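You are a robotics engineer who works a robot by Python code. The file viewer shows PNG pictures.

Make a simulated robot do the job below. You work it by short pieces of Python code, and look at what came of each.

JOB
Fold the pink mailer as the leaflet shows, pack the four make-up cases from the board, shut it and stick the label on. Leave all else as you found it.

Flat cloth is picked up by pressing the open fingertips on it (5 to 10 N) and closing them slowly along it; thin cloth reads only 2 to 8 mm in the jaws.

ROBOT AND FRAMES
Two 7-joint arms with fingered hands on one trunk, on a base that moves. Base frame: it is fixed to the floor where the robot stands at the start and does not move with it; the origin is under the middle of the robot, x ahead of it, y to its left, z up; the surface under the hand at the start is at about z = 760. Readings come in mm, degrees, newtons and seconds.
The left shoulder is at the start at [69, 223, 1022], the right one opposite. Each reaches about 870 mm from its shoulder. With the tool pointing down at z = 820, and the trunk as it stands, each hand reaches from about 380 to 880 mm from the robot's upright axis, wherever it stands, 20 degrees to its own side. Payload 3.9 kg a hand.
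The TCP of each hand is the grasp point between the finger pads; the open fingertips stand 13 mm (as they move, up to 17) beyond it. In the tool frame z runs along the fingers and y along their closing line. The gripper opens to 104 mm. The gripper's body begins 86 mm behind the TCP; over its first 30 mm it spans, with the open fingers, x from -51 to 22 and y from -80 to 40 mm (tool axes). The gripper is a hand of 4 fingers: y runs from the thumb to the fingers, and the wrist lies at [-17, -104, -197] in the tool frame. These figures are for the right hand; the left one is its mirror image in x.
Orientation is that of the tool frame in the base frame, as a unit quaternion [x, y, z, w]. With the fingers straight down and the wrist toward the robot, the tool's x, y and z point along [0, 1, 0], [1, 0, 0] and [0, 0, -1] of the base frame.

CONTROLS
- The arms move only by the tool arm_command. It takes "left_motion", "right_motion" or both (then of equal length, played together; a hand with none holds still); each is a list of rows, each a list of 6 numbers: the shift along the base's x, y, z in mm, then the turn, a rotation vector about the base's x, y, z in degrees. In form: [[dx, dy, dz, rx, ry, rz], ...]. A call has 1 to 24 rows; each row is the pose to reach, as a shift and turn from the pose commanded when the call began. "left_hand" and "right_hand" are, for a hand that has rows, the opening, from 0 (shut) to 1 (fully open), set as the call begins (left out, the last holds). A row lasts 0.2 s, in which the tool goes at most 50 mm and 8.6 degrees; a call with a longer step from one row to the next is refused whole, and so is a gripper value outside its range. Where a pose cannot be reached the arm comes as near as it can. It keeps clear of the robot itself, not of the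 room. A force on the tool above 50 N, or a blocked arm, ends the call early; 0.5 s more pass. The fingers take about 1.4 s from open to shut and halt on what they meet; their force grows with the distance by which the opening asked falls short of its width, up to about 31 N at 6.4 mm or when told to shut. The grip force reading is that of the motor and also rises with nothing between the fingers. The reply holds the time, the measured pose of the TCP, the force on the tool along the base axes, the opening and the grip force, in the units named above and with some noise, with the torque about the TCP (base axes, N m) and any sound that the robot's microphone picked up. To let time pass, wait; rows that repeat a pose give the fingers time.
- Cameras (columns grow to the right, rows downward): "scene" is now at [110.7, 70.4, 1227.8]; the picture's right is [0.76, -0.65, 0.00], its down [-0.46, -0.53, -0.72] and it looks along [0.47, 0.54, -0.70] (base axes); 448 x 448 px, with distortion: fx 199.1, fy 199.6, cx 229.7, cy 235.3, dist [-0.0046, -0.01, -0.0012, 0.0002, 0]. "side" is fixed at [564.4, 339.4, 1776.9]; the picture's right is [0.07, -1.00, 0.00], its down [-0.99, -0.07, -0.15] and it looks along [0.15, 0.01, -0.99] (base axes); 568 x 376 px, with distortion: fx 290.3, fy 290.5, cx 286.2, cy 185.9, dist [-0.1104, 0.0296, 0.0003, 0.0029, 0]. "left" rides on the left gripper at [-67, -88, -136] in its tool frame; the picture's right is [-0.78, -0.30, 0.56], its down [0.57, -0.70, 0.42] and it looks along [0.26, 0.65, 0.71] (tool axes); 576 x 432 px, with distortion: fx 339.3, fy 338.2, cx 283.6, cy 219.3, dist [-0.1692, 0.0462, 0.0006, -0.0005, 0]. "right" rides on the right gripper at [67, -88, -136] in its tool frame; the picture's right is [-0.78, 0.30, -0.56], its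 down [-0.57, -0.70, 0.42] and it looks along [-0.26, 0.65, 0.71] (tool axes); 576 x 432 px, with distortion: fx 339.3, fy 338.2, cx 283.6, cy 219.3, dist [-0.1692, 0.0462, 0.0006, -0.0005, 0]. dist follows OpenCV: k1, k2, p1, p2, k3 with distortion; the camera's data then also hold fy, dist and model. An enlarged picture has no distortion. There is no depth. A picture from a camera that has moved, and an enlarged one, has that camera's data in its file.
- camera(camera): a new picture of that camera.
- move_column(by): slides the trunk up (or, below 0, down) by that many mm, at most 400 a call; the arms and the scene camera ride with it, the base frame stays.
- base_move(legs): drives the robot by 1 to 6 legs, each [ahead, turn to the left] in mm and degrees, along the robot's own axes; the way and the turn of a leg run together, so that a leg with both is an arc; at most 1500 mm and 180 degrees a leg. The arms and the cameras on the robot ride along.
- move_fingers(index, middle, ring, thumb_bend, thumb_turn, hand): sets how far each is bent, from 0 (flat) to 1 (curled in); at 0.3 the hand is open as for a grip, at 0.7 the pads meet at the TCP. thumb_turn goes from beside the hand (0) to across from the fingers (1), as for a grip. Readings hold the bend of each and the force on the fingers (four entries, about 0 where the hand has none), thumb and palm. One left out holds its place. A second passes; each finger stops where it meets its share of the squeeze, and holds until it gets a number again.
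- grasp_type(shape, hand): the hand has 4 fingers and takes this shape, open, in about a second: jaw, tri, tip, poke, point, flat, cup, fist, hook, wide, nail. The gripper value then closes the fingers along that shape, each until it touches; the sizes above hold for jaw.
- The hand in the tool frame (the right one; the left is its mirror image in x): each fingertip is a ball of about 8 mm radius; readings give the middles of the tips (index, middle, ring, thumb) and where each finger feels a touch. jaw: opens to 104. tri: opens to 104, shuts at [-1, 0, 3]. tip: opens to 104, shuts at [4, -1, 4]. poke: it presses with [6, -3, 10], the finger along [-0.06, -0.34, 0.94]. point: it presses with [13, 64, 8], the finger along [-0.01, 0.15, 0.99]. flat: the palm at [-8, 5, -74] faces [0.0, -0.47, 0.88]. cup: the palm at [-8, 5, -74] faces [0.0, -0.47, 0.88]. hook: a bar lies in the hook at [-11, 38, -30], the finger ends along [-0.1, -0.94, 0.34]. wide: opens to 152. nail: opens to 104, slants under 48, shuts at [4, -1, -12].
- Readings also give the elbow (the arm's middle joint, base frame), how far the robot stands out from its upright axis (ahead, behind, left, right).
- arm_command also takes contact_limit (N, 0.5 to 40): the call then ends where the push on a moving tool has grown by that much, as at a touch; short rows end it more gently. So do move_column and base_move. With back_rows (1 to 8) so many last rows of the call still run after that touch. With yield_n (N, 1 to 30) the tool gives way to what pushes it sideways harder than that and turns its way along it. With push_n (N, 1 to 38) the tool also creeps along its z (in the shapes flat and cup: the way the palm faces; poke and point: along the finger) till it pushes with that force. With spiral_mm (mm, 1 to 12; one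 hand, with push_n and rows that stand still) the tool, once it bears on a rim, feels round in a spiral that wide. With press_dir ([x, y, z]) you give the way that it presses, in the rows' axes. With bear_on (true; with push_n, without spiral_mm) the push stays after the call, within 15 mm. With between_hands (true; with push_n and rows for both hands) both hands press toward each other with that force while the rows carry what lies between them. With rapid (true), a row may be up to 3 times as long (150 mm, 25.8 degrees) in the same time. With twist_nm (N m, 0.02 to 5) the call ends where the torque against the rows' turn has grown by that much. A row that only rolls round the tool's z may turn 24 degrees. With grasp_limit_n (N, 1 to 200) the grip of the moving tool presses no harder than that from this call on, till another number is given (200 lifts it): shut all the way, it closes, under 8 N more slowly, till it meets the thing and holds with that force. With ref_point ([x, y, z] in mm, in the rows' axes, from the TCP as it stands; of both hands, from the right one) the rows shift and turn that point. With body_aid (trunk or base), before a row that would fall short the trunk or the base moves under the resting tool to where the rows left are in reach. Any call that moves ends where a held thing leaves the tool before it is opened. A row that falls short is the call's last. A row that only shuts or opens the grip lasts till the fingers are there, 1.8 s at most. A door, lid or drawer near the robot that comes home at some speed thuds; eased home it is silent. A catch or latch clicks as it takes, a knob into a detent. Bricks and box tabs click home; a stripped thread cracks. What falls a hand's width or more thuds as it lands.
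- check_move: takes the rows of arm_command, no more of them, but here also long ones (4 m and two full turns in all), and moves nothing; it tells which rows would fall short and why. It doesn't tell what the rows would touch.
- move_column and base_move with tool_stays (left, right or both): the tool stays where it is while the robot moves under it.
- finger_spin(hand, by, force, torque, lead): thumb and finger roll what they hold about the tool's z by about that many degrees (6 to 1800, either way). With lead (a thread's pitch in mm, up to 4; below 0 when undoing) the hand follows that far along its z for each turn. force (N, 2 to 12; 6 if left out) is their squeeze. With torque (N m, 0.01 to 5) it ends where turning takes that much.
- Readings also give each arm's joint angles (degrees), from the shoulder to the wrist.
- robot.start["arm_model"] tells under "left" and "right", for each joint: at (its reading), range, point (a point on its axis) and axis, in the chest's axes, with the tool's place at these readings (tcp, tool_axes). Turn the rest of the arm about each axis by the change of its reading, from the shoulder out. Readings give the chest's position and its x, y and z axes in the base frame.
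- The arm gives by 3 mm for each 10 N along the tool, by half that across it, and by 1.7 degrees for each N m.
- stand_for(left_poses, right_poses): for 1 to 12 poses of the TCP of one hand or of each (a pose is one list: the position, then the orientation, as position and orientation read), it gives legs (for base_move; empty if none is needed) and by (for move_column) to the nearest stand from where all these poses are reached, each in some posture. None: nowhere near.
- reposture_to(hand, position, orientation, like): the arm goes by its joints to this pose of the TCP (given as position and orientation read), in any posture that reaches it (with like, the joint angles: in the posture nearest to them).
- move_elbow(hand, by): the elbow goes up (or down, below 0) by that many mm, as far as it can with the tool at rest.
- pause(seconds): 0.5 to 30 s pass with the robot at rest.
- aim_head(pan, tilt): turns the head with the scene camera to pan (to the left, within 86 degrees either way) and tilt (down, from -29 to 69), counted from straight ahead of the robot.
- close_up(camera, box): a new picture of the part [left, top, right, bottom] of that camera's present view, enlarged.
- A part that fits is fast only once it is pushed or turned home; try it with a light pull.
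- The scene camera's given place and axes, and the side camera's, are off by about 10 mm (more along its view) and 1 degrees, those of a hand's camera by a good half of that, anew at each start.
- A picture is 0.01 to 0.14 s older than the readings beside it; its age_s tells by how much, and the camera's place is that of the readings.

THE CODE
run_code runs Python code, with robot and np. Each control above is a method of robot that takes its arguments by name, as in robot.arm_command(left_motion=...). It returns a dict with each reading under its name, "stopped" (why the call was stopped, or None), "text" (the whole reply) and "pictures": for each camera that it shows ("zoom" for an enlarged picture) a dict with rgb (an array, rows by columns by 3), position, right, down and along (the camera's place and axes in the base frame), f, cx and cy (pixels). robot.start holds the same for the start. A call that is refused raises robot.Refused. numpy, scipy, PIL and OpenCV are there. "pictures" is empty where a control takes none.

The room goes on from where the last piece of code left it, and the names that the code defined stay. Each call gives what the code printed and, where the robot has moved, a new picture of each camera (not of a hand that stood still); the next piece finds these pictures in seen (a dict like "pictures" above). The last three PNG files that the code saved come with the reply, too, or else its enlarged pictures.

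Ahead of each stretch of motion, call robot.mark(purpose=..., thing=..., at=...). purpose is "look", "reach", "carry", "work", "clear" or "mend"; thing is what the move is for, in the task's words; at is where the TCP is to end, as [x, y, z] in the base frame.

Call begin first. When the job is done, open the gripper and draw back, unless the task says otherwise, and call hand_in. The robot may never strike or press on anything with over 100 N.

Request:
begin()

```text
The code runs in /workdir/runs/start0.
time_s: 0.0
left_position: [420.5, 436.8, 939.0]
left_orientation: [0.708, 0.707, 0.0, 0.0]
left_contact_force: [0.4, 0.7, 1.3]
left_ft_torque: [0.02, -0.01, -0.02]
left_gripper_width: 103.9
left_finger_force: 0.0
left_shape: jaw
left_bend: [0.3, 0.3, 0.3, 0.3, 0.98]
left_finger forces: [0.0, 0.1, 0.0, 0.1, 0.1, 0.0]
left_fingertips: [[-13.0, 59.6, 3.0], [11.3, 59.7, 4.0], [35.0, 60.2, 0.0], [0.1, -60.0, 0.8]]
left_joint angles: [-4.1, 56.4, 39.9, 133.7, 68.4, -102.3, 18.4]
left_elbow: [73.6, 476.3, 880.1]
right_position: [604.8, 40.8, 945.2]
right_orientation: [0.707, 0.707, 0.0, -0.001]
right_contact_force: [0.9, -0.3, 1.3]
right_ft_torque: [0.01, 0.0, -0.01]
right_gripper_width: 103.6
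right_finger_force: 0.0
right_shape: jaw
right_bend: [0.3, 0.3, 0.3, 0.3, 0.98]
right_finger forces: [0.0, 0.0, 0.1, 0.1, 0.0, 0.0]
right_fingertips: [[11.6, 59.3, 3.1], [-10.7, 59.5, 3.7], [-35.0, 59.4, -0.2], [0.4, -60.3, 1.6]]
right_joint angles: [96.2, 40.2, -67.6, 81.4, -111.8, 82.5, -118.0]
right_elbow: [365.7, -286.5, 1110.0]
trunk travel left (down, up): [-475.0, 465.0]
robot x, y, heading: [4.6, 4.7, -0.2]
stands out: [682.0, 235.0, 549.0, 355.0]
chest position: [0.3, 0.7, 1021.3]
chest axes: [[1.0, 0.0, -0.0002], [0.0, 1.0, -0.0001], [0.0002, 0.0001, 1.0]]
head pan, tilt: [49.3, 44.2]
at 0 s; pictures: scene, right, left, side
```

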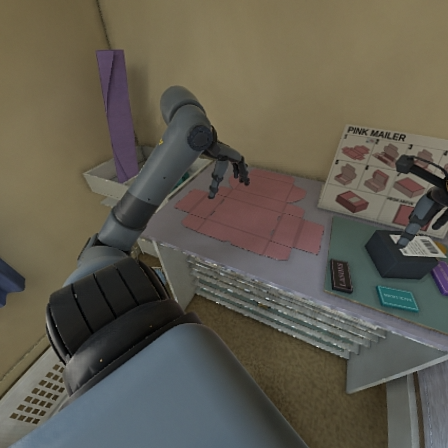

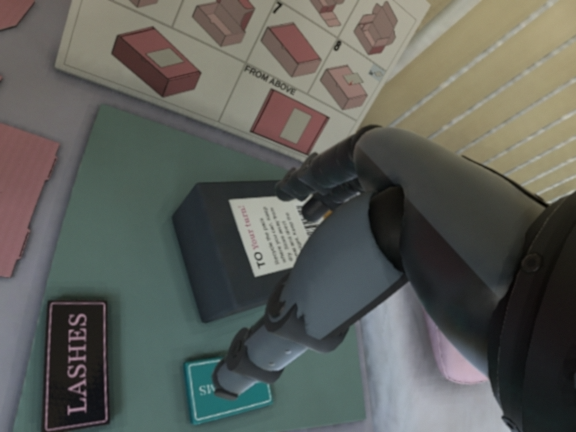

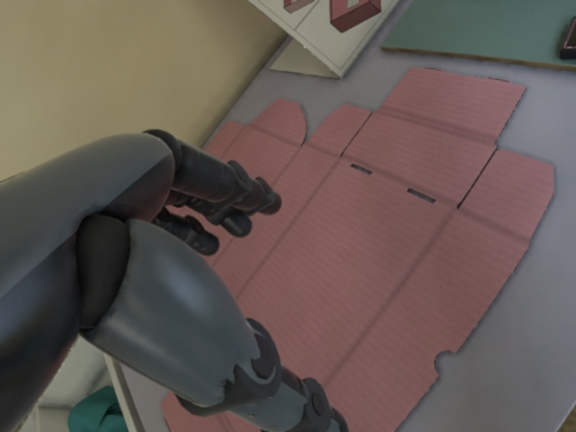

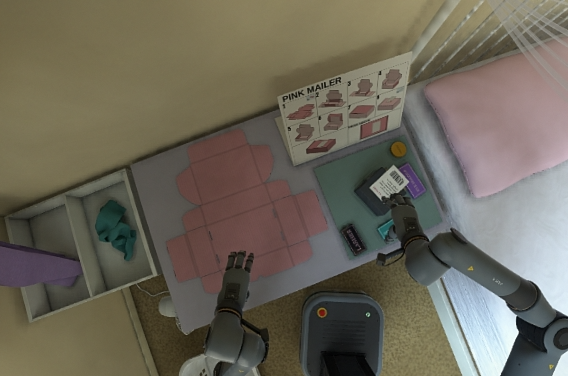

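```python
import numpy as np, os
from PIL import Image
print(os.getcwd())
print(robot.start.keys())
for k,v in robot.start['pictures'].items():
    print(k,{a:(b if a!='rgb' else b.shape) for a,b in v.items()})
print(robot.start['arm_model'])
r=robot.close_up(camera='side',box=[270,45,420,170])
print(r['text'])
r2=robot.close_up(camera='scene',box=[310,115,448,245])
```

```text
/workdir/runs/start0
dict_keys(['stopped', 'text', 'time_s', 'left_position', 'left_orientation', 'left_contact_force', 'left_ft_torque', 'left_gripper_width', 'left_finger_force', 'left_shape', 'left_bend', 'left_finger forces', 'left_fingertips', 'left_joint angles', 'left_elbow', 'right_position', 'right_orientation', 'right_contact_force', 'right_ft_torque', 'right_gripper_width', 'right_finger_force', 'right_shape', 'right_bend', 'right_finger forces', 'right_fingertips', 'right_joint angles', 'right_elbow', 'trunk travel left (down, up)', 'robot x, y, heading', 'stands out', 'chest position', 'chest axes', 'head pan, tilt', 'pictures', 'arm_model'])
scene {'position': array([ 110.7,   70.4, 1227.8]), 'right': array([ 0.7579, -0.6524,  0.    ]), 'down': array([-0.4552, -0.5288, -0.7163]), 'along': array([ 0.4673,  0.5429, -0.6978]), 'f': 199.1, 'cx': 229.7, 'cy': 235.3, 'fy': 199.6, 'dist': array([-0.0046, -0.01  , -0.0012,  0.0002,  0.    ]), 'model': 'radial', 'age_s': 0.038, 'rgb': (448, 448, 3)}
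right {'position': array([ 516.1,  110. , 1081.4]), 'right': array([ 0.296 , -0.7757,  0.5575]), 'down': array([-0.7011, -0.5728, -0.4248]), 'along': array([ 0.6487, -0.2652, -0.7133]), 'f': 339.3, 'cx': 283.6, 'cy': 219.3, 'fy': 338.2, 'dist': array([-0.1692,  0.0462,  0.0006, -0.0005,  0.    ]), 'model': 'radial', 'age_s': 0.034, 'rgb': (432, 576, 3)}
left {'position': array([ 332.3,  368.5, 1075. ]), 'right': array([-0.2972, -0.7756, -0.5568]), 'down': array([-0.701 ,  0.5732, -0.4243]), 'along': array([ 0.6483,  0.2643, -0.7142]), 'f': 339.3, 'cx': 283.6, 'cy': 219.3, 'fy': 338.2, 'dist': array([-0.1692,  0.0462,  0.0006, -0.0005,  0.    ]), 'model': 'radial', 'age_s': 0.045, 'rgb': (432, 576, 3)}
side {'position': array([ 564.4,  339.4, 1776.9]), 'right': array([ 0.069 , -0.9976,  0.    ]), 'down': array([-0.9867, -0.0682, -0.1477]), 'along': array([ 0.1473,  0.0102, -0.989 ]), 'f': 290.3, 'cx': 286.2, 'cy': 185.9, 'fy': 290.5, 'dist': array([-0.1104,  0.0296,  0.0003,  0.0029,  0.    ]), 'model': 'radial', 'age_s': 0.026, 'rgb': (376, 568, 3)}
{'left': {'at': [-4.07, 56.44, 39.87, 133.73, 68.44, -102.33, 18.36], 'range': [[-66.0, 170.0], [-23.0, 147.0], [-147.0, 147.0], [2.0, 144.0], [-164.0, 164.0], [-115.0, 115.0], [-172.0, 172.0]], 'point': [[69.8, 153.4, 0.1], [68.4, 222.9, 0.2], [63.6, 295.1, -47.6], [76.2, 474.7, -144.8], [158.1, 466.7, -67.3], [315.4, 453.8, 113.3], [348.5, 453.8, 69.3]], 'axis': [[0.0, -0.9553, -0.2957], [0.9975, 0.021, -0.0677], [0.0549, -0.8328, 0.5509], [0.605, -0.4111, -0.6818], [-0.6119, 0.3078, -0.7286], [-0.2515, -0.9491, -0.1897], [-0.6019, -0.0002, 0.7986]], 'slides': [False, False, False, False, False, False, False], 'tcp': [419.9, 437.1, -83.3], 'tool_axes': [[-0.0001, 1.0, 0.0001], [1.0, 0.0001, 0.0001], [0.0001, 0.0001, -1.0]]},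 'right': {'at': [96.19, 40.16, -67.64, 81.45, -111.77, 82.51, -118.03], 'range': [[-66.0, 170.0], [-23.0, 147.0], [-147.0, 147.0], [2.0, 144.0], [-164.0, 164.0], [-115.0, 115.0], [-172.0, 172.0]], 'point': [[69.8, -153.7, 0.1], [90.3, -216.5, 21.8], [169.7, -246.3, 40.0], [364.4, -287.9, 87.0], [439.1, -206.8, 111.8], [500.1, 25.0, 120.0], [533.2, 25.0, 76.1]], 'axis': [[0.0, -0.9554, 0.2954], [0.1079, -0.2937, -0.9498], [0.9153, -0.3436, 0.2102], [-0.2475, -0.0678, 0.9665], [0.4504, 0.8752, 0.1767], [-0.7049, 0.4701, -0.5312], [0.6019, 0.0003, -0.7985]], 'slides': [False, False, False, False, False, False, False], 'tcp': [604.6, 41.9, -76.5], 'tool_axes': [[-0.0001, 1.0, 0.0003], [1.0, 0.0001, 0.0002], [0.0002, 0.0003, -1.0]]}}
2.86 times; it has an f, cx and cy of its own
at 0 s; pictures: 002_zoom.png, 003_zoom.png
```

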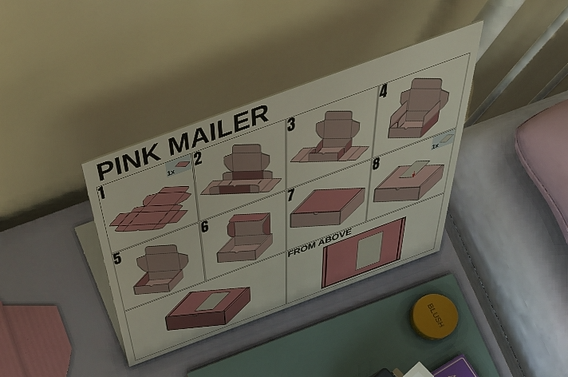

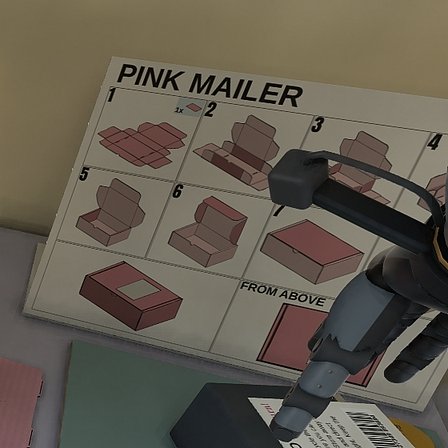

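```python
def zoom(cam,box,name=None,scale=None):
    r=robot.close_up(camera=cam,box=box)
    p=r['pictures']['zoom']
    if name:
        im=Image.fromarray(p['rgb'])
        if scale: im=im.resize((int(im.width*scale),int(im.height*scale)),Image.LANCZOS)
        im.save(name)
    return p
a=zoom('scene',[335,135,400,185],'a.png',2)
b=zoom('side',[285,78,350,135],'b.png',2)
c=zoom('side',[345,60,410,120],'c.png',2)
```

```text
at 0 s; pictures: a.png, b.png, c.png
```

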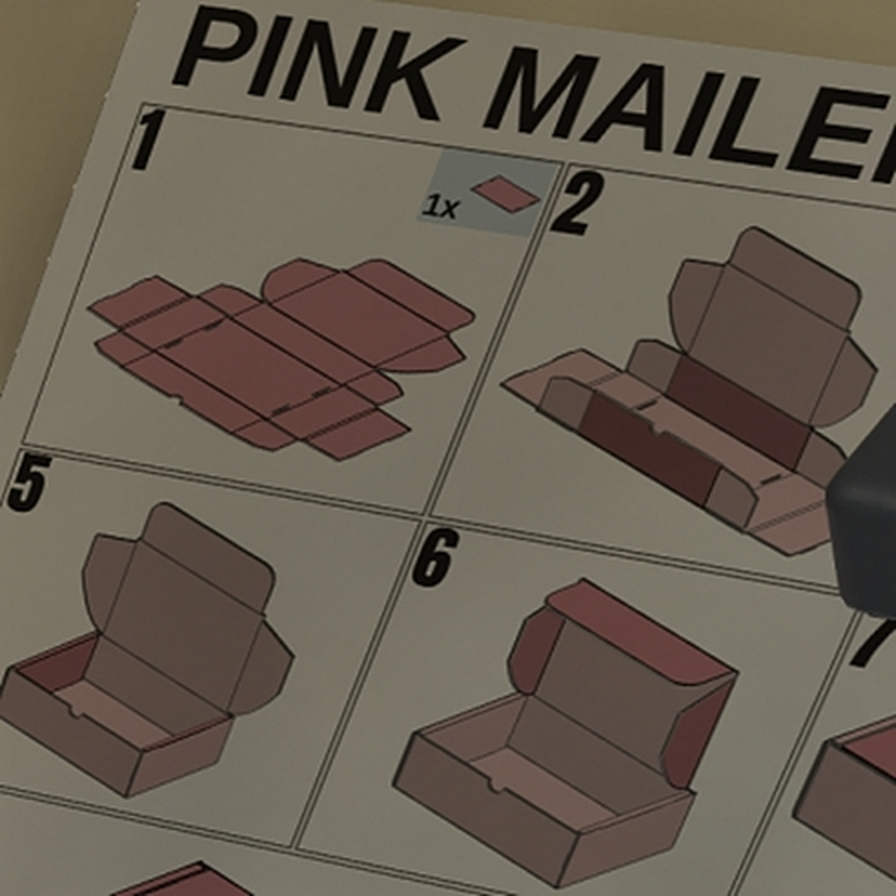

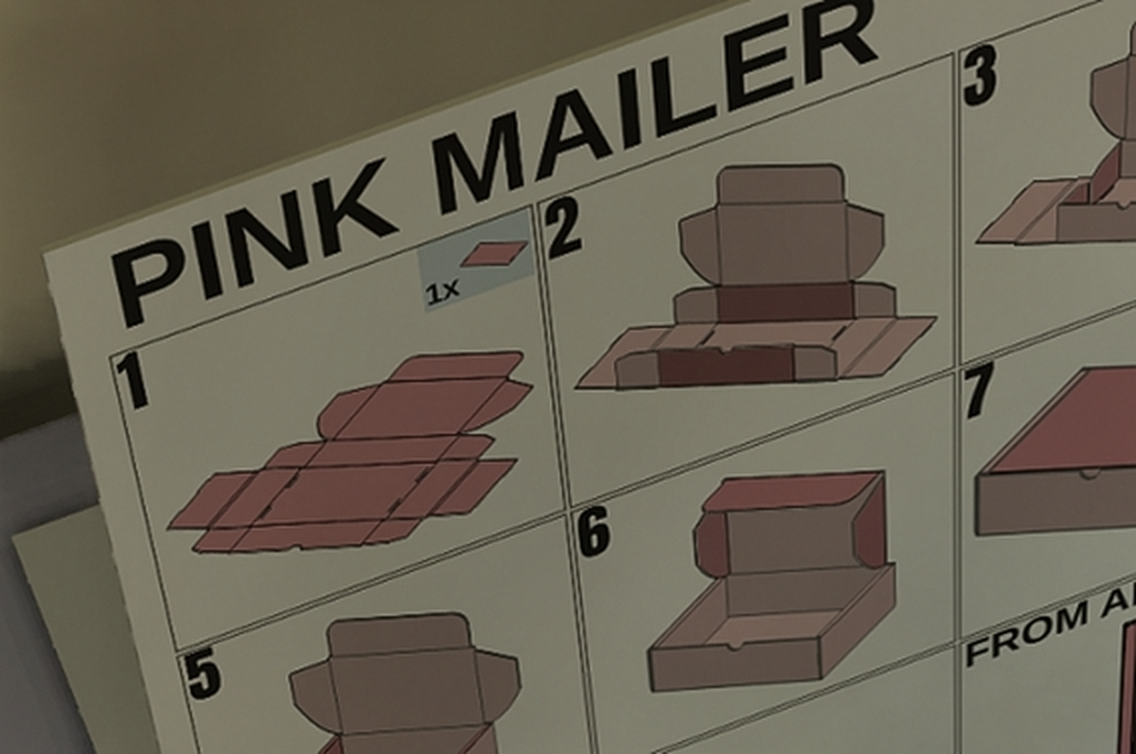

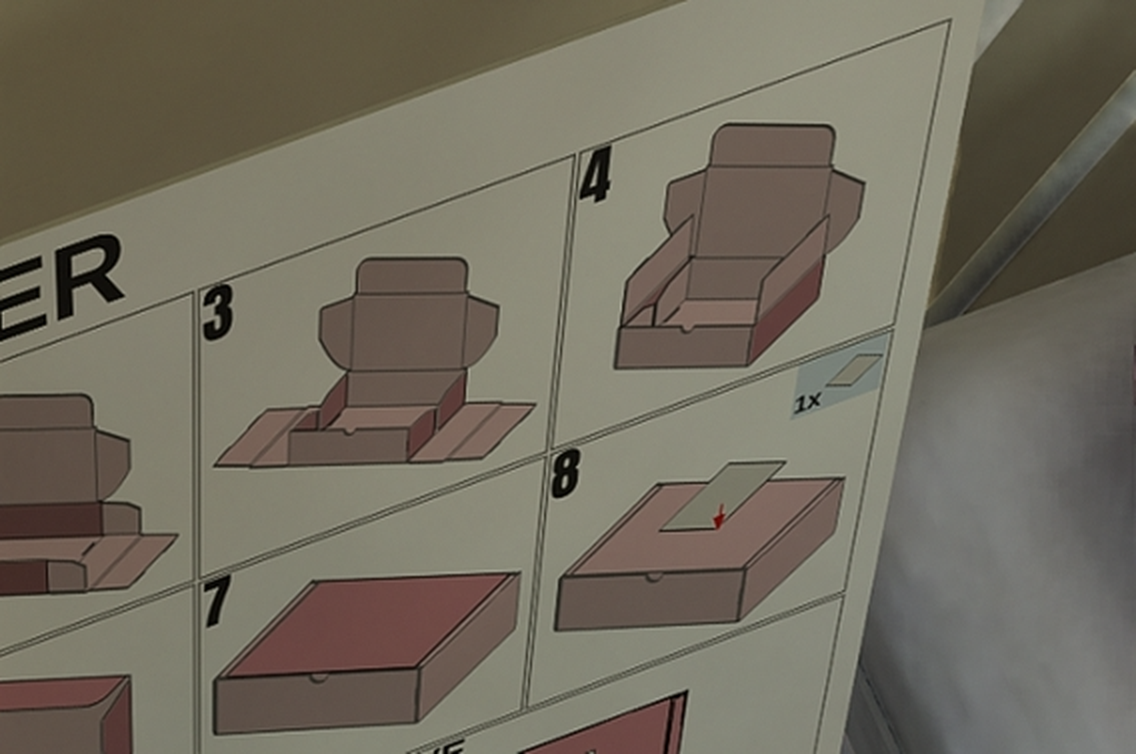

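```python
d=zoom('side',[295,110,400,165],'a.png',2)
S1=zoom('side',[155,120,340,300],'b.png',2)
S2=zoom('side',[310,125,450,270],'c.png',2)
```

```text
at 0 s; pictures: a.png, b.png, c.png
```

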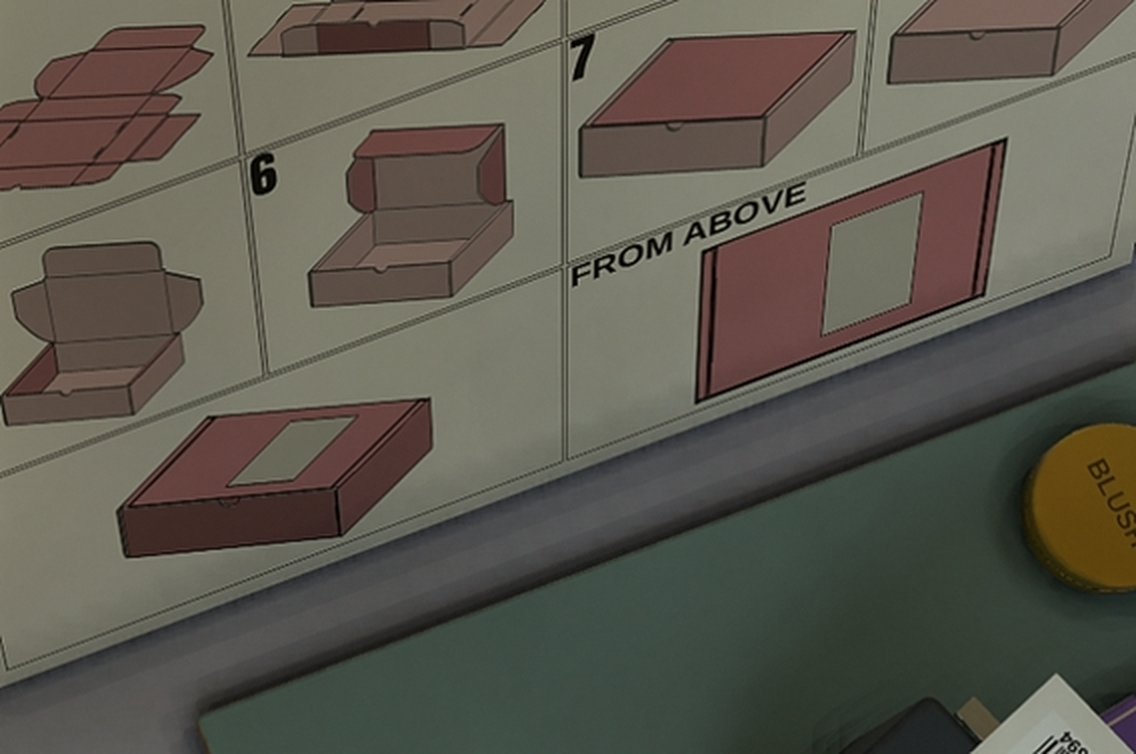

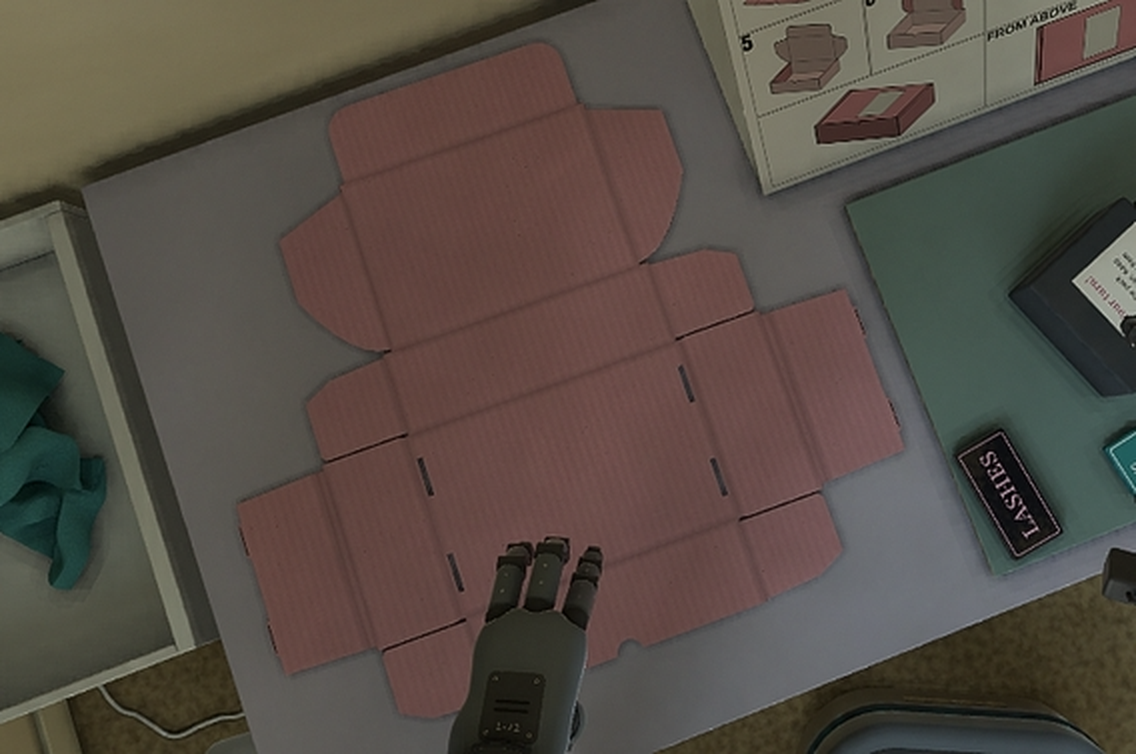

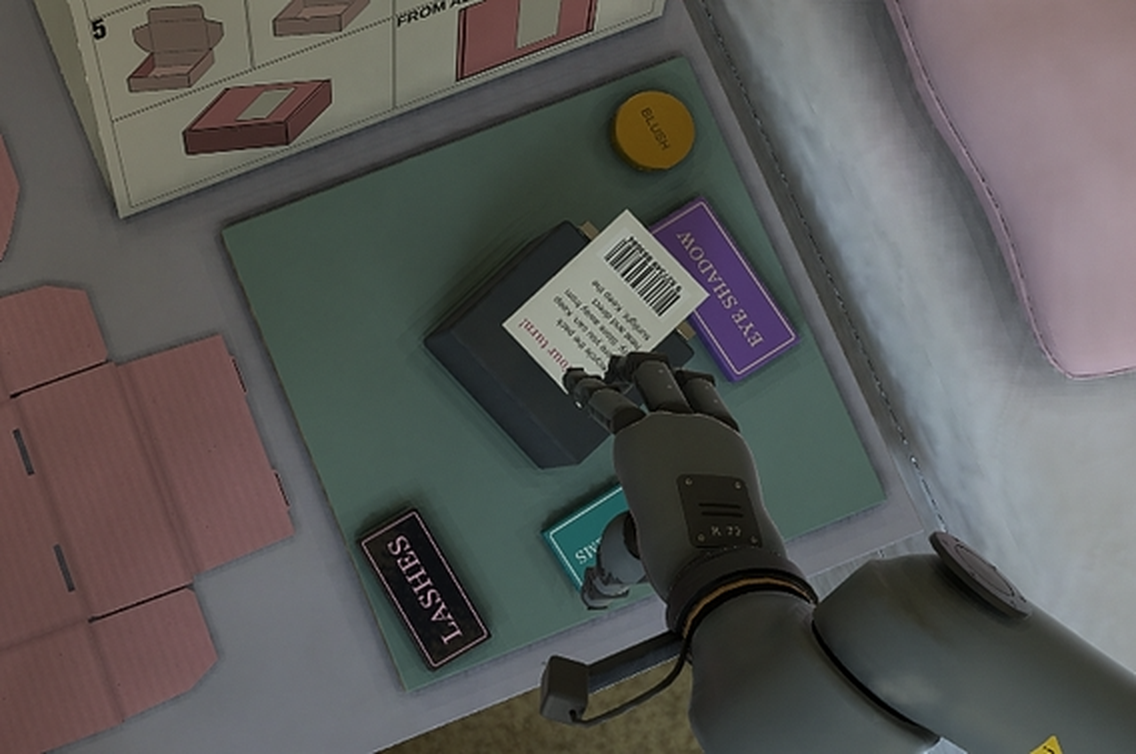

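```python
import cv2
from scipy.spatial.transform import Rotation as Rot
def ray(p,u,v):
    fx=p['f']; fy=p.get('fy',fx)
    if 'dist' in p and p['dist'] is not None and np.any(np.array(p['dist'])!=0):
        K=np.array([[fx,0,p['cx']],[0,fy,p['cy']],[0,0,1.]])
        xy=cv2.undistortPointsIter(np.array([[[u,v]]],float),K,np.array(p['dist'],float),None,None,(cv2.TERM_CRITERIA_COUNT|cv2.TERM_CRITERIA_EPS,100,1e-9))[0,0]
    else: xy=((u-p['cx'])/fx,(v-p['cy'])/fy)
    d=np.array(p['right'])*xy[0]+np.array(p['down'])*xy[1]+np.array(p['along'])
    return np.array(p['position'],float),d/np.linalg.norm(d)
def onz(p,u,v,z=760):
    o,d=ray(p,u,v); return o+d*(z-o[2])/d[2]
def proj(p,P):
    P=np.atleast_2d(np.array(P,float))-np.array(p['position'])
    x=P@np.array(p['right']);y=P@np.array(p['down']);z=P@np.array(p['along'])
    x=x/z;y=y/z
    if 'dist' in p and p['dist'] is not None:
        k1,k2,p1,p2,k3=p['dist'];r2=x*x+y*y
        s=1+k1*r2+k2*r2*r2+k3*r2**3
        x,y=x*s+2*p1*x*y+p2*(r2+2*x*x),y*s+p1*(r2+2*y*y)+2*p2*x*y
    return np.stack([x*p['f']+p['cx'],y*p.get('fy',p['f'])+p['cy']],1)
def tri(*obs):
    A=np.zeros((3,3));b=np.zeros(3);L=[]
    for p,u,v in obs:
        o,d=ray(p,u,v);M=np.eye(3)-np.outer(d,d);A+=M;b+=M@o;L.append((o,M))
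    X=np.linalg.solve(A,b)
    return X,[float(np.linalg.norm(M@(X-o))) for o,M in L]
np.set_printoptions(precision=1,suppress=True,linewidth=160)
print({k:v for k,v in S1.items() if k!='rgb'})
pts={'base BL':(407,435),'base BR':(677,339),'base FR':(740,519),'base FL':(466,620),'lidhinge L':(388,351),'lidhinge R':(645,263),'lidtop L':(342,186),'lidtop R':(583,103),
'Rwing tip back':(847,290),'Rwing tip front':(903,449),'Lwing tip back':(238,503),'Lwing tip front':(289,673),'notch':(629,645),'table BL':(82,187),'table back':(595,0),'table front1':(1100,572),'table front2':(640,742),'table left':(250,745),
'leaflet FL':(765,193),'board BL':(846,206),'board FL':(994,574)}
for k,(u,v) in pts.items(): print(k,onz(S1,u/2,v/2,762))
```

```text
{'position': array([ 564.4,  339.4, 1776.9]), 'right': array([ 0.1, -1. ,  0. ]), 'down': array([-1. , -0.1, -0.1]), 'along': array([ 0.1,  0. , -1. ]), 'f': 585.2, 'cx': 367.0, 'cy': 136.9, 'age_s': 0.026}
base BL [556.5 620.5 762. ]
base BR [654.9 395.4 762. ]
base FR [505.6 330.2 762. ]
base FL [406.8 554.1 762. ]
lidhinge L [627.2 644.9 762. ]
lidhinge R [719.7 428.5 762. ]
lidtop L [770.1 702.1 762. ]
lidtop R [860.6 495.6 762. ]
Rwing tip back [708.1 250.2 762. ]
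Rwing tip front [574.  194.8 762. ]
Lwing tip back [489.5 757.8 762. ]
Lwing tip front [354. 697. 762.]
notch [396.  415.9 762. ]
table BL [753.3 931.9 762. ]
table back [957.8 493.2 762. ]
table front1 [482.8  23.9 762. ]
table front2 [319.5 400.4 762. ]
table left [294.8 722.  762. ]
leaflet FL [789.7 327.5 762. ]
board BL [782.9 255.2 762. ]
board FL [475.  113.2 762. ]
at 0 s; pictures: none, as the robot has not moved
```

```python
L1=zoom('left',[370,40,570,240],'a.png',2)
L2=zoom('left',[200,70,400,220],'b.png',2)
C1=zoom('scene',[165,150,335,275],'c.png',2.5)
```

```text
at 0 s; pictures: a.png, b.png, c.png
```

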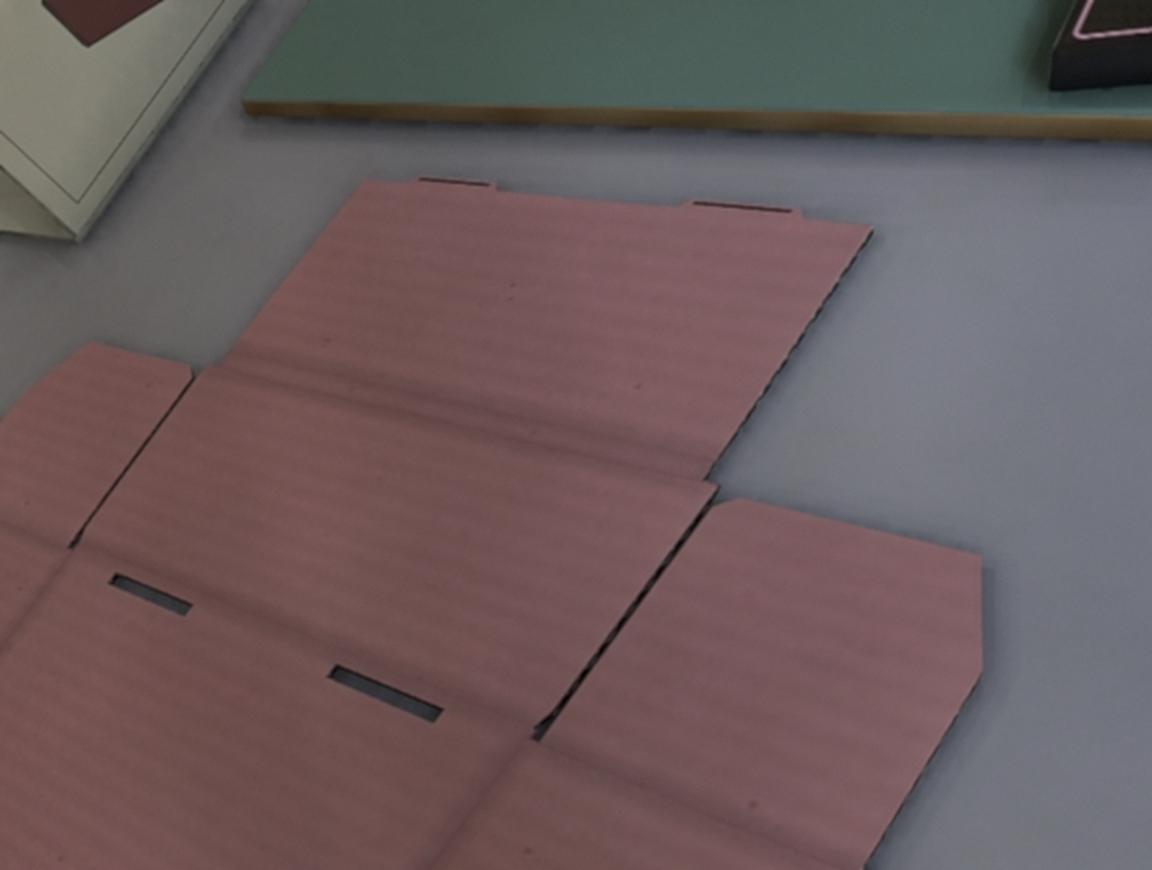

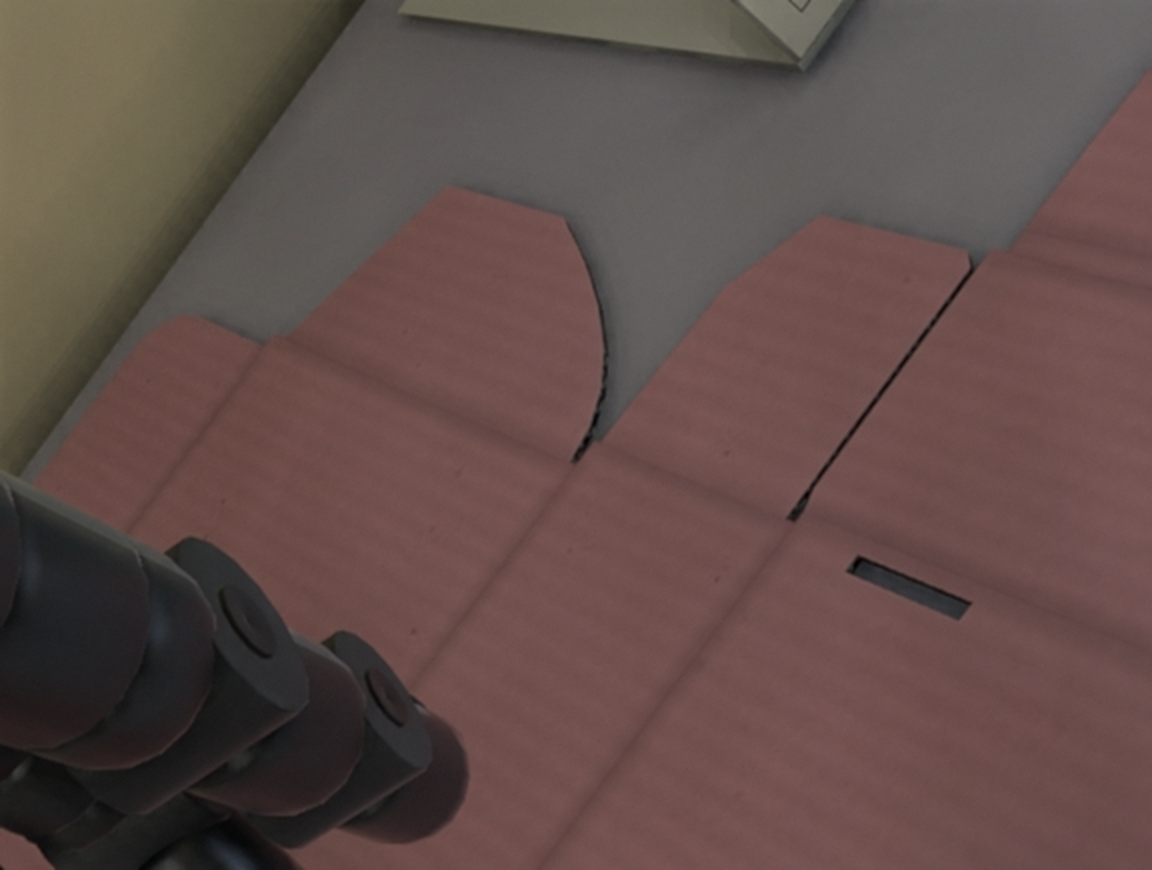

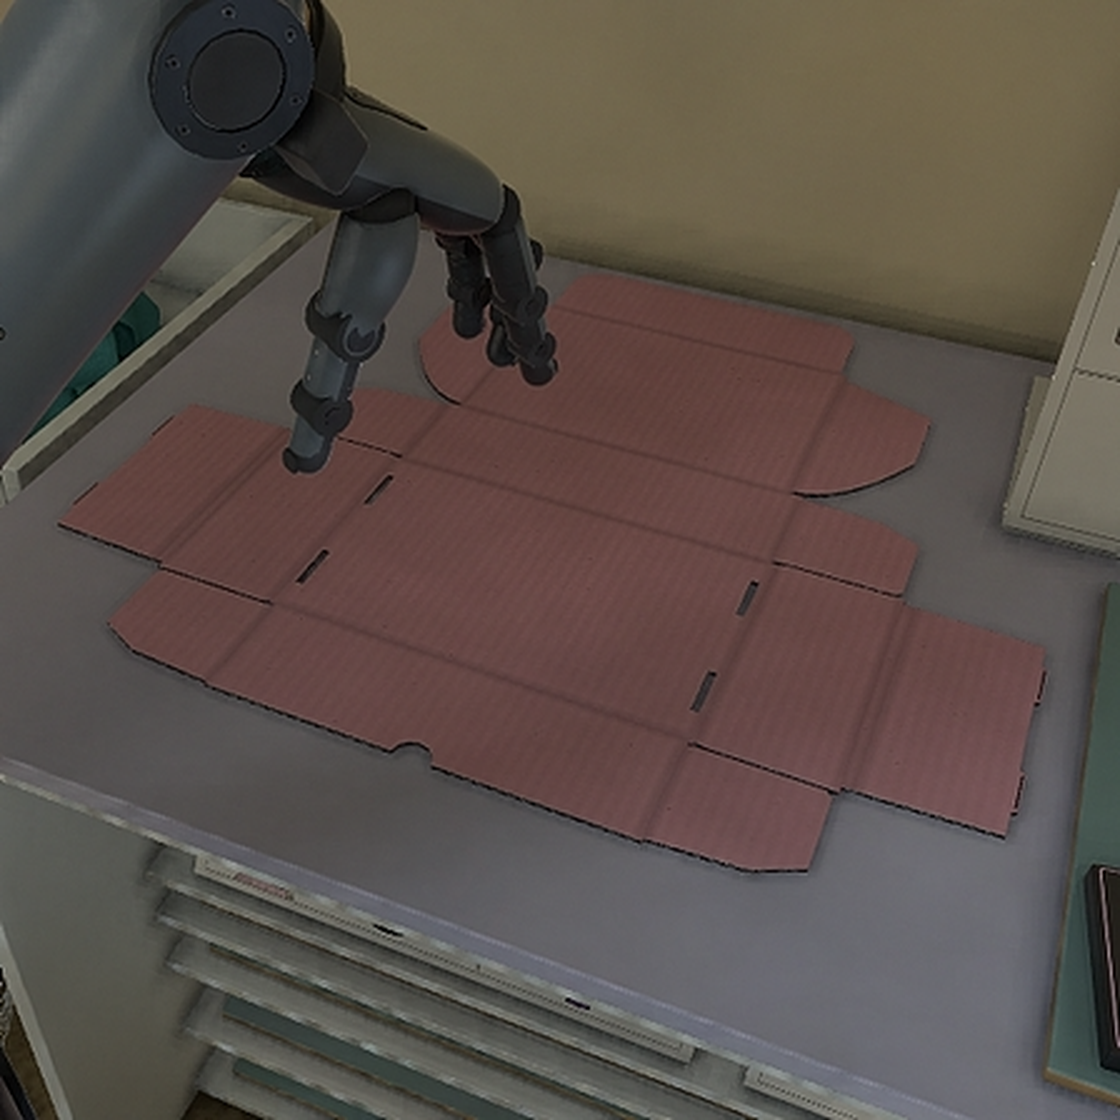

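```python
def sc(p,s): return lambda u,v:(p,(u+0.5)/s-0.5,(v+0.5)/s-0.5)
s1,c1,l1,l2=sc(S1,2),sc(C1,2.5),sc(L1,2),sc(L2,2)
obs={'FR':[s1(740,519),c1(691,744),l1(537,738)],
'BR':[s1(677,339),c1(775,563),l1(72,546),l2(793,519)],
'RwF':[s1(903,449),c1(1006,835),l1(873,227)],
'RwB':[s1(847,290),c1(1045,647),l1(360,182)],
'lhR':[s1(645,263),c1(795,493),l2(575,461)],
'ltR':[s1(583,103),c1(845,373),l2(265,344)],
'lfR':[s1(662,110),c1(930,424),l2(452,186)],
'FL':[s1(466,620),c1(272,603)],'BL':[s1(407,435),c1(401,456)],
'LwF':[s1(289,673),c1(59,523)],'LwB':[s1(238,503),c1(190,405)],
'earFR':[s1(843,548),c1(808,868),l1(981,555)],
'earFL':[s1(383,651),c1(160,567)],'earFL2':[s1(400,712),c1(108,625)],
'sideRF':[s1(822,491),c1(840,792),l1(717,486)],
'lhL':[s1(388,351),c1(462,404)],
'boardBL':[s1(846,206),l1(243,101)],
'leaflet':[s1(765,193),c1(1004,526),l1(78,240)]}
for k,o in obs.items():
    X,e=tri(*o);print(k,X,np.round(e,1))
```

```text
FR [500.4 323.4 764.8] [ 9.3  3.7 12.2]
BR [651.4 386.6 760.8] [10.1  6.4  7.9  7.8]
RwF [565.1 188.3 770. ] [12.2  3.5 14.2]
RwB [701.7 245.4 766.4] [ 8.4  5.8 12.1]
lhR [718.2 424.9 760.4] [4.7 4.8 9. ]
ltR [860.2 491.9 760.5] [4.5 4.9 9.1]
lfR [857.8 418.2 758.3] [ 7.4  5.9 12.3]
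FL [409.5 552.  765.5] [2.4 2.4]
BL [558.4 618.6 764.2] [2.3 2.3]
LwF [357.1 694.4 766. ] [2.4 2.4]
LwB [491.1 756.3 764.3] [1.4 1.4]
earFR [479.1 235.6 770.3] [11.9  2.9 13.7]
earFL [379.8 618.6 766.3] [2. 2.]
earFL2 [332.3 599.5 762.1] [3.1 3.1]
sideRF [527.8 255.1 769.4] [10.3  2.3 12.1]
lhL [629.8 642.1 763.1] [3.6 3.6]
boardBL [779.6 245.1 765. ] [11.3 11.3]
leaflet [785.7 321.2 762.3] [ 8.   5.5 12.5]
at 0 s; pictures: none, as the robot has not moved
```

```python
from scipy.optimize import least_squares
def adj(p,d):
    q=dict(p);R=Rot.from_rotvec(np.radians(d[3:6])).as_matrix()
    q['position']=np.array(p['position'])+d[:3]
    for k in('right','down','along'): q[k]=R@np.array(p[k])
    return q
camof={id(S1):0,id(C1):1,id(L1):2,id(L2):2}
names=list(obs)
X0=np.array([tri(*obs[k])[0] for k in names])
sig=np.array([[7,7,10,.7,.7,.7],[7,7,7,.7,.7,.7],[4,4,4,.4,.4,.4]])
flat=['FR','BR','FL','BL']
def res(x):
    D=x[:18].reshape(3,6);X=x[18:].reshape(-1,3);r=list((D/sig).ravel())
    for k,P in zip(names,X):
        for p,u,v in obs[k]:
            r+=list((proj(adj(p,D[camof[id(p)]]),P)[0]-[u,v])/0.8)
        if k in flat: r.append((P[2]-762)/0.5)
    return np.array(r)
s=least_squares(res,np.r_[np.zeros(18),X0.ravel()],loss='soft_l1')
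D=s.x[:18].reshape(3,6);print(np.round(D,2));XX=dict(zip(names,s.x[18:].reshape(-1,3)))
for k in names: print(k,XX[k],[np.round(proj(adj(p,D[camof[id(p)]]),XX[k])[0]-[u,v],1) for p,u,v in obs[k]])
```

```text
[[ -2.4  -1.9  -3.2  -0.6   0.6  -0.1]
 [-17.6  -3.3  11.9  -1.1   0.1  -0.2]
 [  4.1   1.7  -8.9   0.3  -0.2   0.2]]
FR [494.2 318.9 762. ] [array([-0.1, -0.1]), array([-0.1, -0.1]), array([ 0.1, -0. ])]
BR [642.9 383.3 762. ] [array([0., 0.]), array([ 0.2, -0.2]), array([0. , 0.7]), array([ 0. , -0.3])]
RwF [561.  182.2 763.8] [array([0.9, 0.6]), array([-0. ,  0.1]), array([-0.2, -0. ])]
RwB [695.6 241.1 763.5] [array([-1.3, -0.2]), array([ 0.1, -0. ]), array([ 0.2, -0.1])]
lhR [707.3 419.3 761.5] [array([-1.8, -0. ]), array([-0.1,  0.1]), array([ 0.2, -0.2])]
ltR [847.2 484.7 761. ] [array([-1.4,  0. ]), array([-0.3,  0.8]), array([ 0. , -0.3])]
lfR [845.7 410.1 760.2] [array([0.9, 0.3]), array([ 1.9, -0.8]), array([-0.1,  0.5])]
FL [396.8 542.2 762.1] [array([-0.1, -0.4]), array([-0.2,  0.4])]
BL [545.6 607.  762. ] [array([ 0.2, -0.1]), array([-0.2, -0.1])]
LwF [344.  684.4 761.8] [array([-0.,  0.]), array([0., 0.])]
LwB [478.5 745.2 759.5] [array([-0.4,  0.3]), array([0.6, 0.1])]
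earFR [474.3 230.4 763.6] [array([-0.,  1.]), array([0.4, 0.1]), array([-0.1,  0. ])]
earFL [366.7 608.5 763.2] [array([-0.2,  0.2]), array([0.2, 0.1])]
earFL2 [319.  589.4 759.1] [array([ 0.4, -0.3]), array([-0.4, -0.1])]
sideRF [524.1 250.4 763.6] [array([ 0.3, -1.2]), array([-0.3, -0.5]), array([0.2, 0.1])]
lhL [616.8 630.3 760.5] [array([ 0.8, -0.4]), array([-1.2, -0.2])]
boardBL [768.9 243.1 766.4] [array([0.4, 0.1]), array([-0.1,  0.1])]
leaflet [776.6 315.6 761.1] [array([-0.1,  0.2]), array([0. , 0.7]), array([-0.3, -0.2])]
at 0 s; pictures: none, as the robot has not moved
```

```python
A=zoom('side',[120,240,400,376],'a.png',2)
B=zoom('scene',[0,220,230,448],'b.png',2)
C=zoom('scene',[200,150,260,205],'c.png',2)
sd=robot.start['pictures']['side']
for k,(u,v,z) in {'base front':(342,292,250),'base left':(301,340,250),'base right':(383,340,250),'basket':(195,357,400),'basket2':(245,365,400)}.items(): print(k,onz(sd,u,v,z))
```

```text
base front [263.3  32.6 250. ]
base left [  9.7 227.2 250. ]
base right [  31.7 -191.7  250. ]
basket [-55.5 720.4 400. ]
basket2 [-68.9 486.2 400. ]
at 0 s; pictures: a.png, b.png, c.png
```

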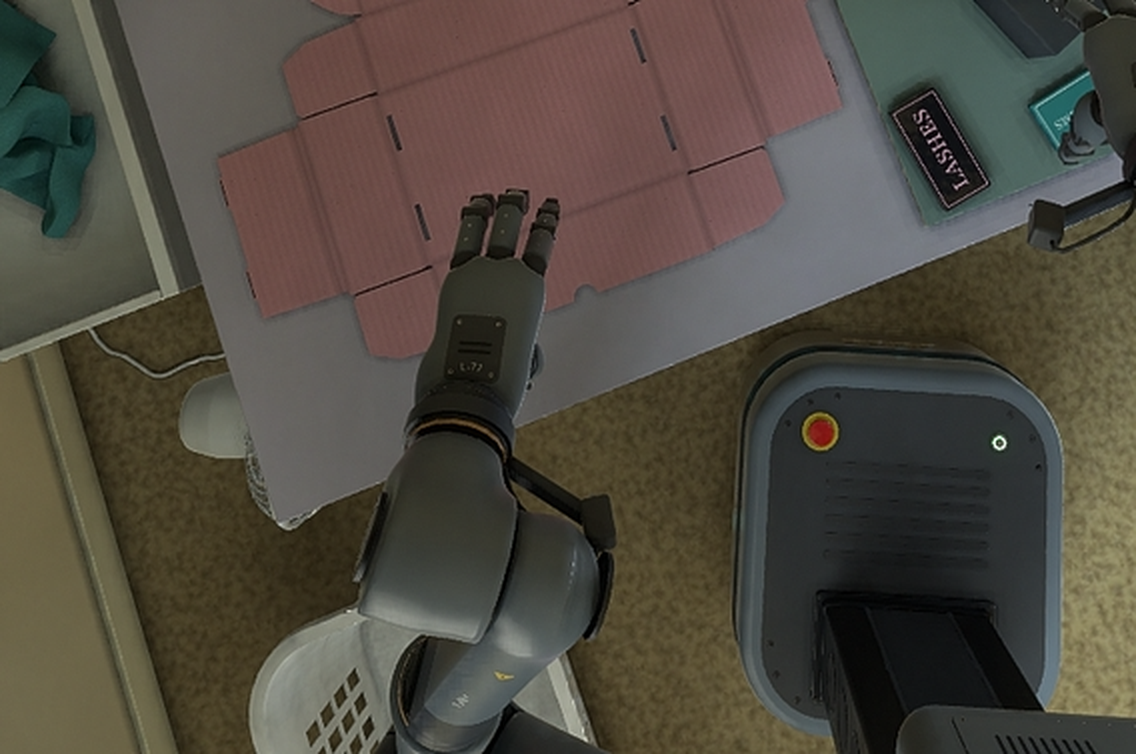

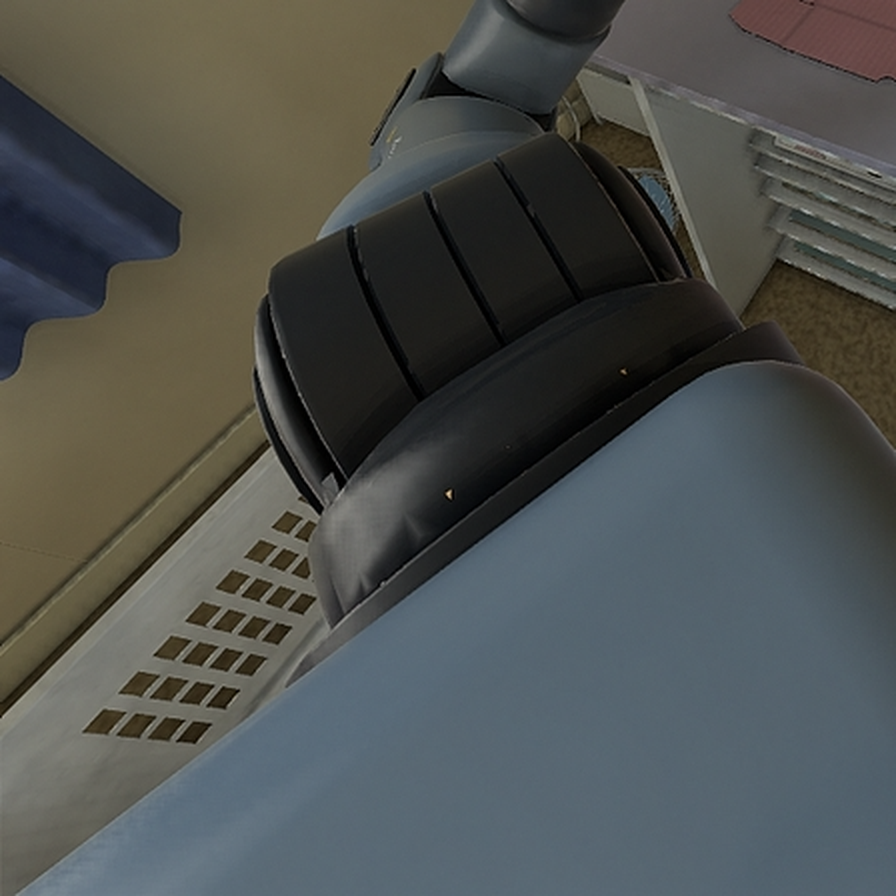

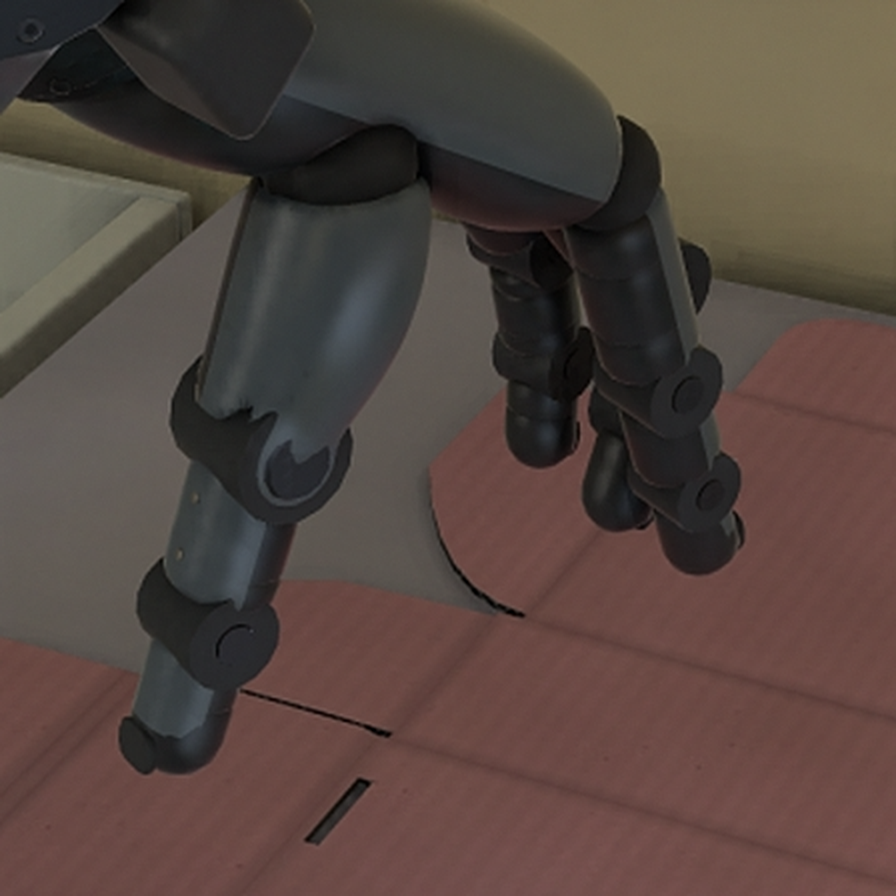

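```python
th=np.arctan2(*( (XX['BR']-XX['FR']+XX['BL']-XX['FL'])[[1,0]]));print(np.degrees(th))
th2=np.arctan2(*( (XX['FL']-XX['FR']+XX['BL']-XX['BR'])[[1,0]]))-np.pi/2;print(np.degrees(th2))
TH=np.radians(23.5);RT=Rot.from_euler('z',TH).as_matrix()
ctr=np.mean([XX[k] for k in flat],0);print(ctr,RT.T@ctr)
for k in names: print(k,RT.T@(XX[k]-ctr))
S1a=adj(S1,D[0]);S2a=adj(S2,D[0]);Aa=adj(A,D[0])
for z in(200,300,450):
    print('basket',z,RT.T@onz(Aa,570/2,660/2,z),RT.T@onz(Aa,600/2,750/2,z),RT.T@onz(Aa,350/2,605/2,z))
for k,(u,v,z) in {'lashes':(425,588,785),'cyan':(600,540,785),'purple':(722,290,780),'blush':(655,130,790),'label free':(668,252,850),'label in':(540,362,850),'boardFR':(885,498,766),'boardBR':(685,57,766),'leafL':(122,215,760),'leafR':(662,17,760)}.items(): print(k,RT.T@onz(S2a,u/2,v/2,z))
for k,(u,v,z) in {'tableBL':(82,187,760),'tableB':(595,0,760),'tableF':(1100,572,760),'tableL':(250,745,760)}.items(): print(k,RT.T@onz(S1a,u/2,v/2,z))
AM=robot.start['arm_model']
def fk(h,q,pts=False):
    m=AM[h];R=np.eye(3);t=np.zeros(3);P=[];Ax=[]
    for i in range(7):
        p=np.array(m['point'][i]);a=np.array(m['axis'][i]);a=a/np.linalg.norm(a)
        P.append(R@p+t);Ax.append(R@a)
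        Ri=Rot.from_rotvec(a*np.radians(q[i]-m['at'][i])).as_matrix()
        t=R@(p-Ri@p)+t;R=R@Ri
    tcp=R@np.array(m['tcp'])+t;Rt=R@np.array(m['tool_axes']).T
    return (tcp,Rt,np.array(P),np.array(Ax)) if pts else (tcp,Rt)
print(fk('left',AM['left']['at']),fk('right',AM['right']['at']))
```

```text
23.456264021578928
23.533192691874444
[519.9 462.8 762. ] [661.3 217.1 762. ]
FR [ -80.9 -121.7   -0. ]
BR [  81.1 -122.    -0. ]
RwF [ -74.2 -273.8    1.8]
RwB [  72.7 -273.4    1.5]
lhR [ 154.5 -114.7   -0.5]
ltR [ 308.8 -110.5   -1. ]
lfR [ 277.8 -178.3   -1.8]
FL [-81.2 121.9   0.1]
BL [ 81.1 121.9  -0. ]
LwF [-72.9 273.3  -0.2]
LwB [ 74.6 275.5  -2.5]
earFR [-134.5 -195.     1.6]
earFL [-82.4 194.6   1.2]
earFL2 [-133.8  196.2   -2.9]
sideRF [ -80.9 -196.5    1.5]
lhL [155.6 115.   -1.5]
boardBL [ 140.7 -300.8    4.4]
leaflet [ 176.7 -237.4   -0.9]
basket 200 [ -4.4 463.  200. ] [-121.5  461.4  200. ] [160.  716.9 200. ]
basket 300 [ 37.2 439.  300. ] [-72.5 437.5 300. ] [191.1 676.7 300. ]
basket 450 [ 99.6 403.  450. ] [  1.1 401.7 450. ] [237.8 616.6 450. ]
lashes [ 525.2 -123.6  785. ]
cyan [ 515.  -246.7  785. ]
purple [ 644.5 -394.3  780. ]
blush [ 764.6 -389.8  790. ]
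label free [ 679.7 -337.2  850. ]
label in [ 641.2 -231.7  850. ]
boardFR [ 472.3 -450.4  766. ]
boardBR [ 810.  -442.8  766. ]
leafL [838.  -21.4 760. ]
leafR [ 844.4 -441.9  760. ]
tableBL [1044.1  543.   760. ]
tableB [1056.3   63.3  760. ]
tableF [ 435.1 -177.   760. ]
tableL [543.7 537.6 760. ]
(array([419.9, 437.1, -83.3]), array([[-0.,  1.,  0.],
       [ 1.,  0.,  0.],
       [ 0.,  0., -1.]])) (array([604.6,  41.9, -76.5]), array([[-0.,  1.,  0.],
       [ 1.,  0.,  0.],
       [ 0.,  0., -1.]]))
at 0 s; pictures: none, as the robot has not moved
```

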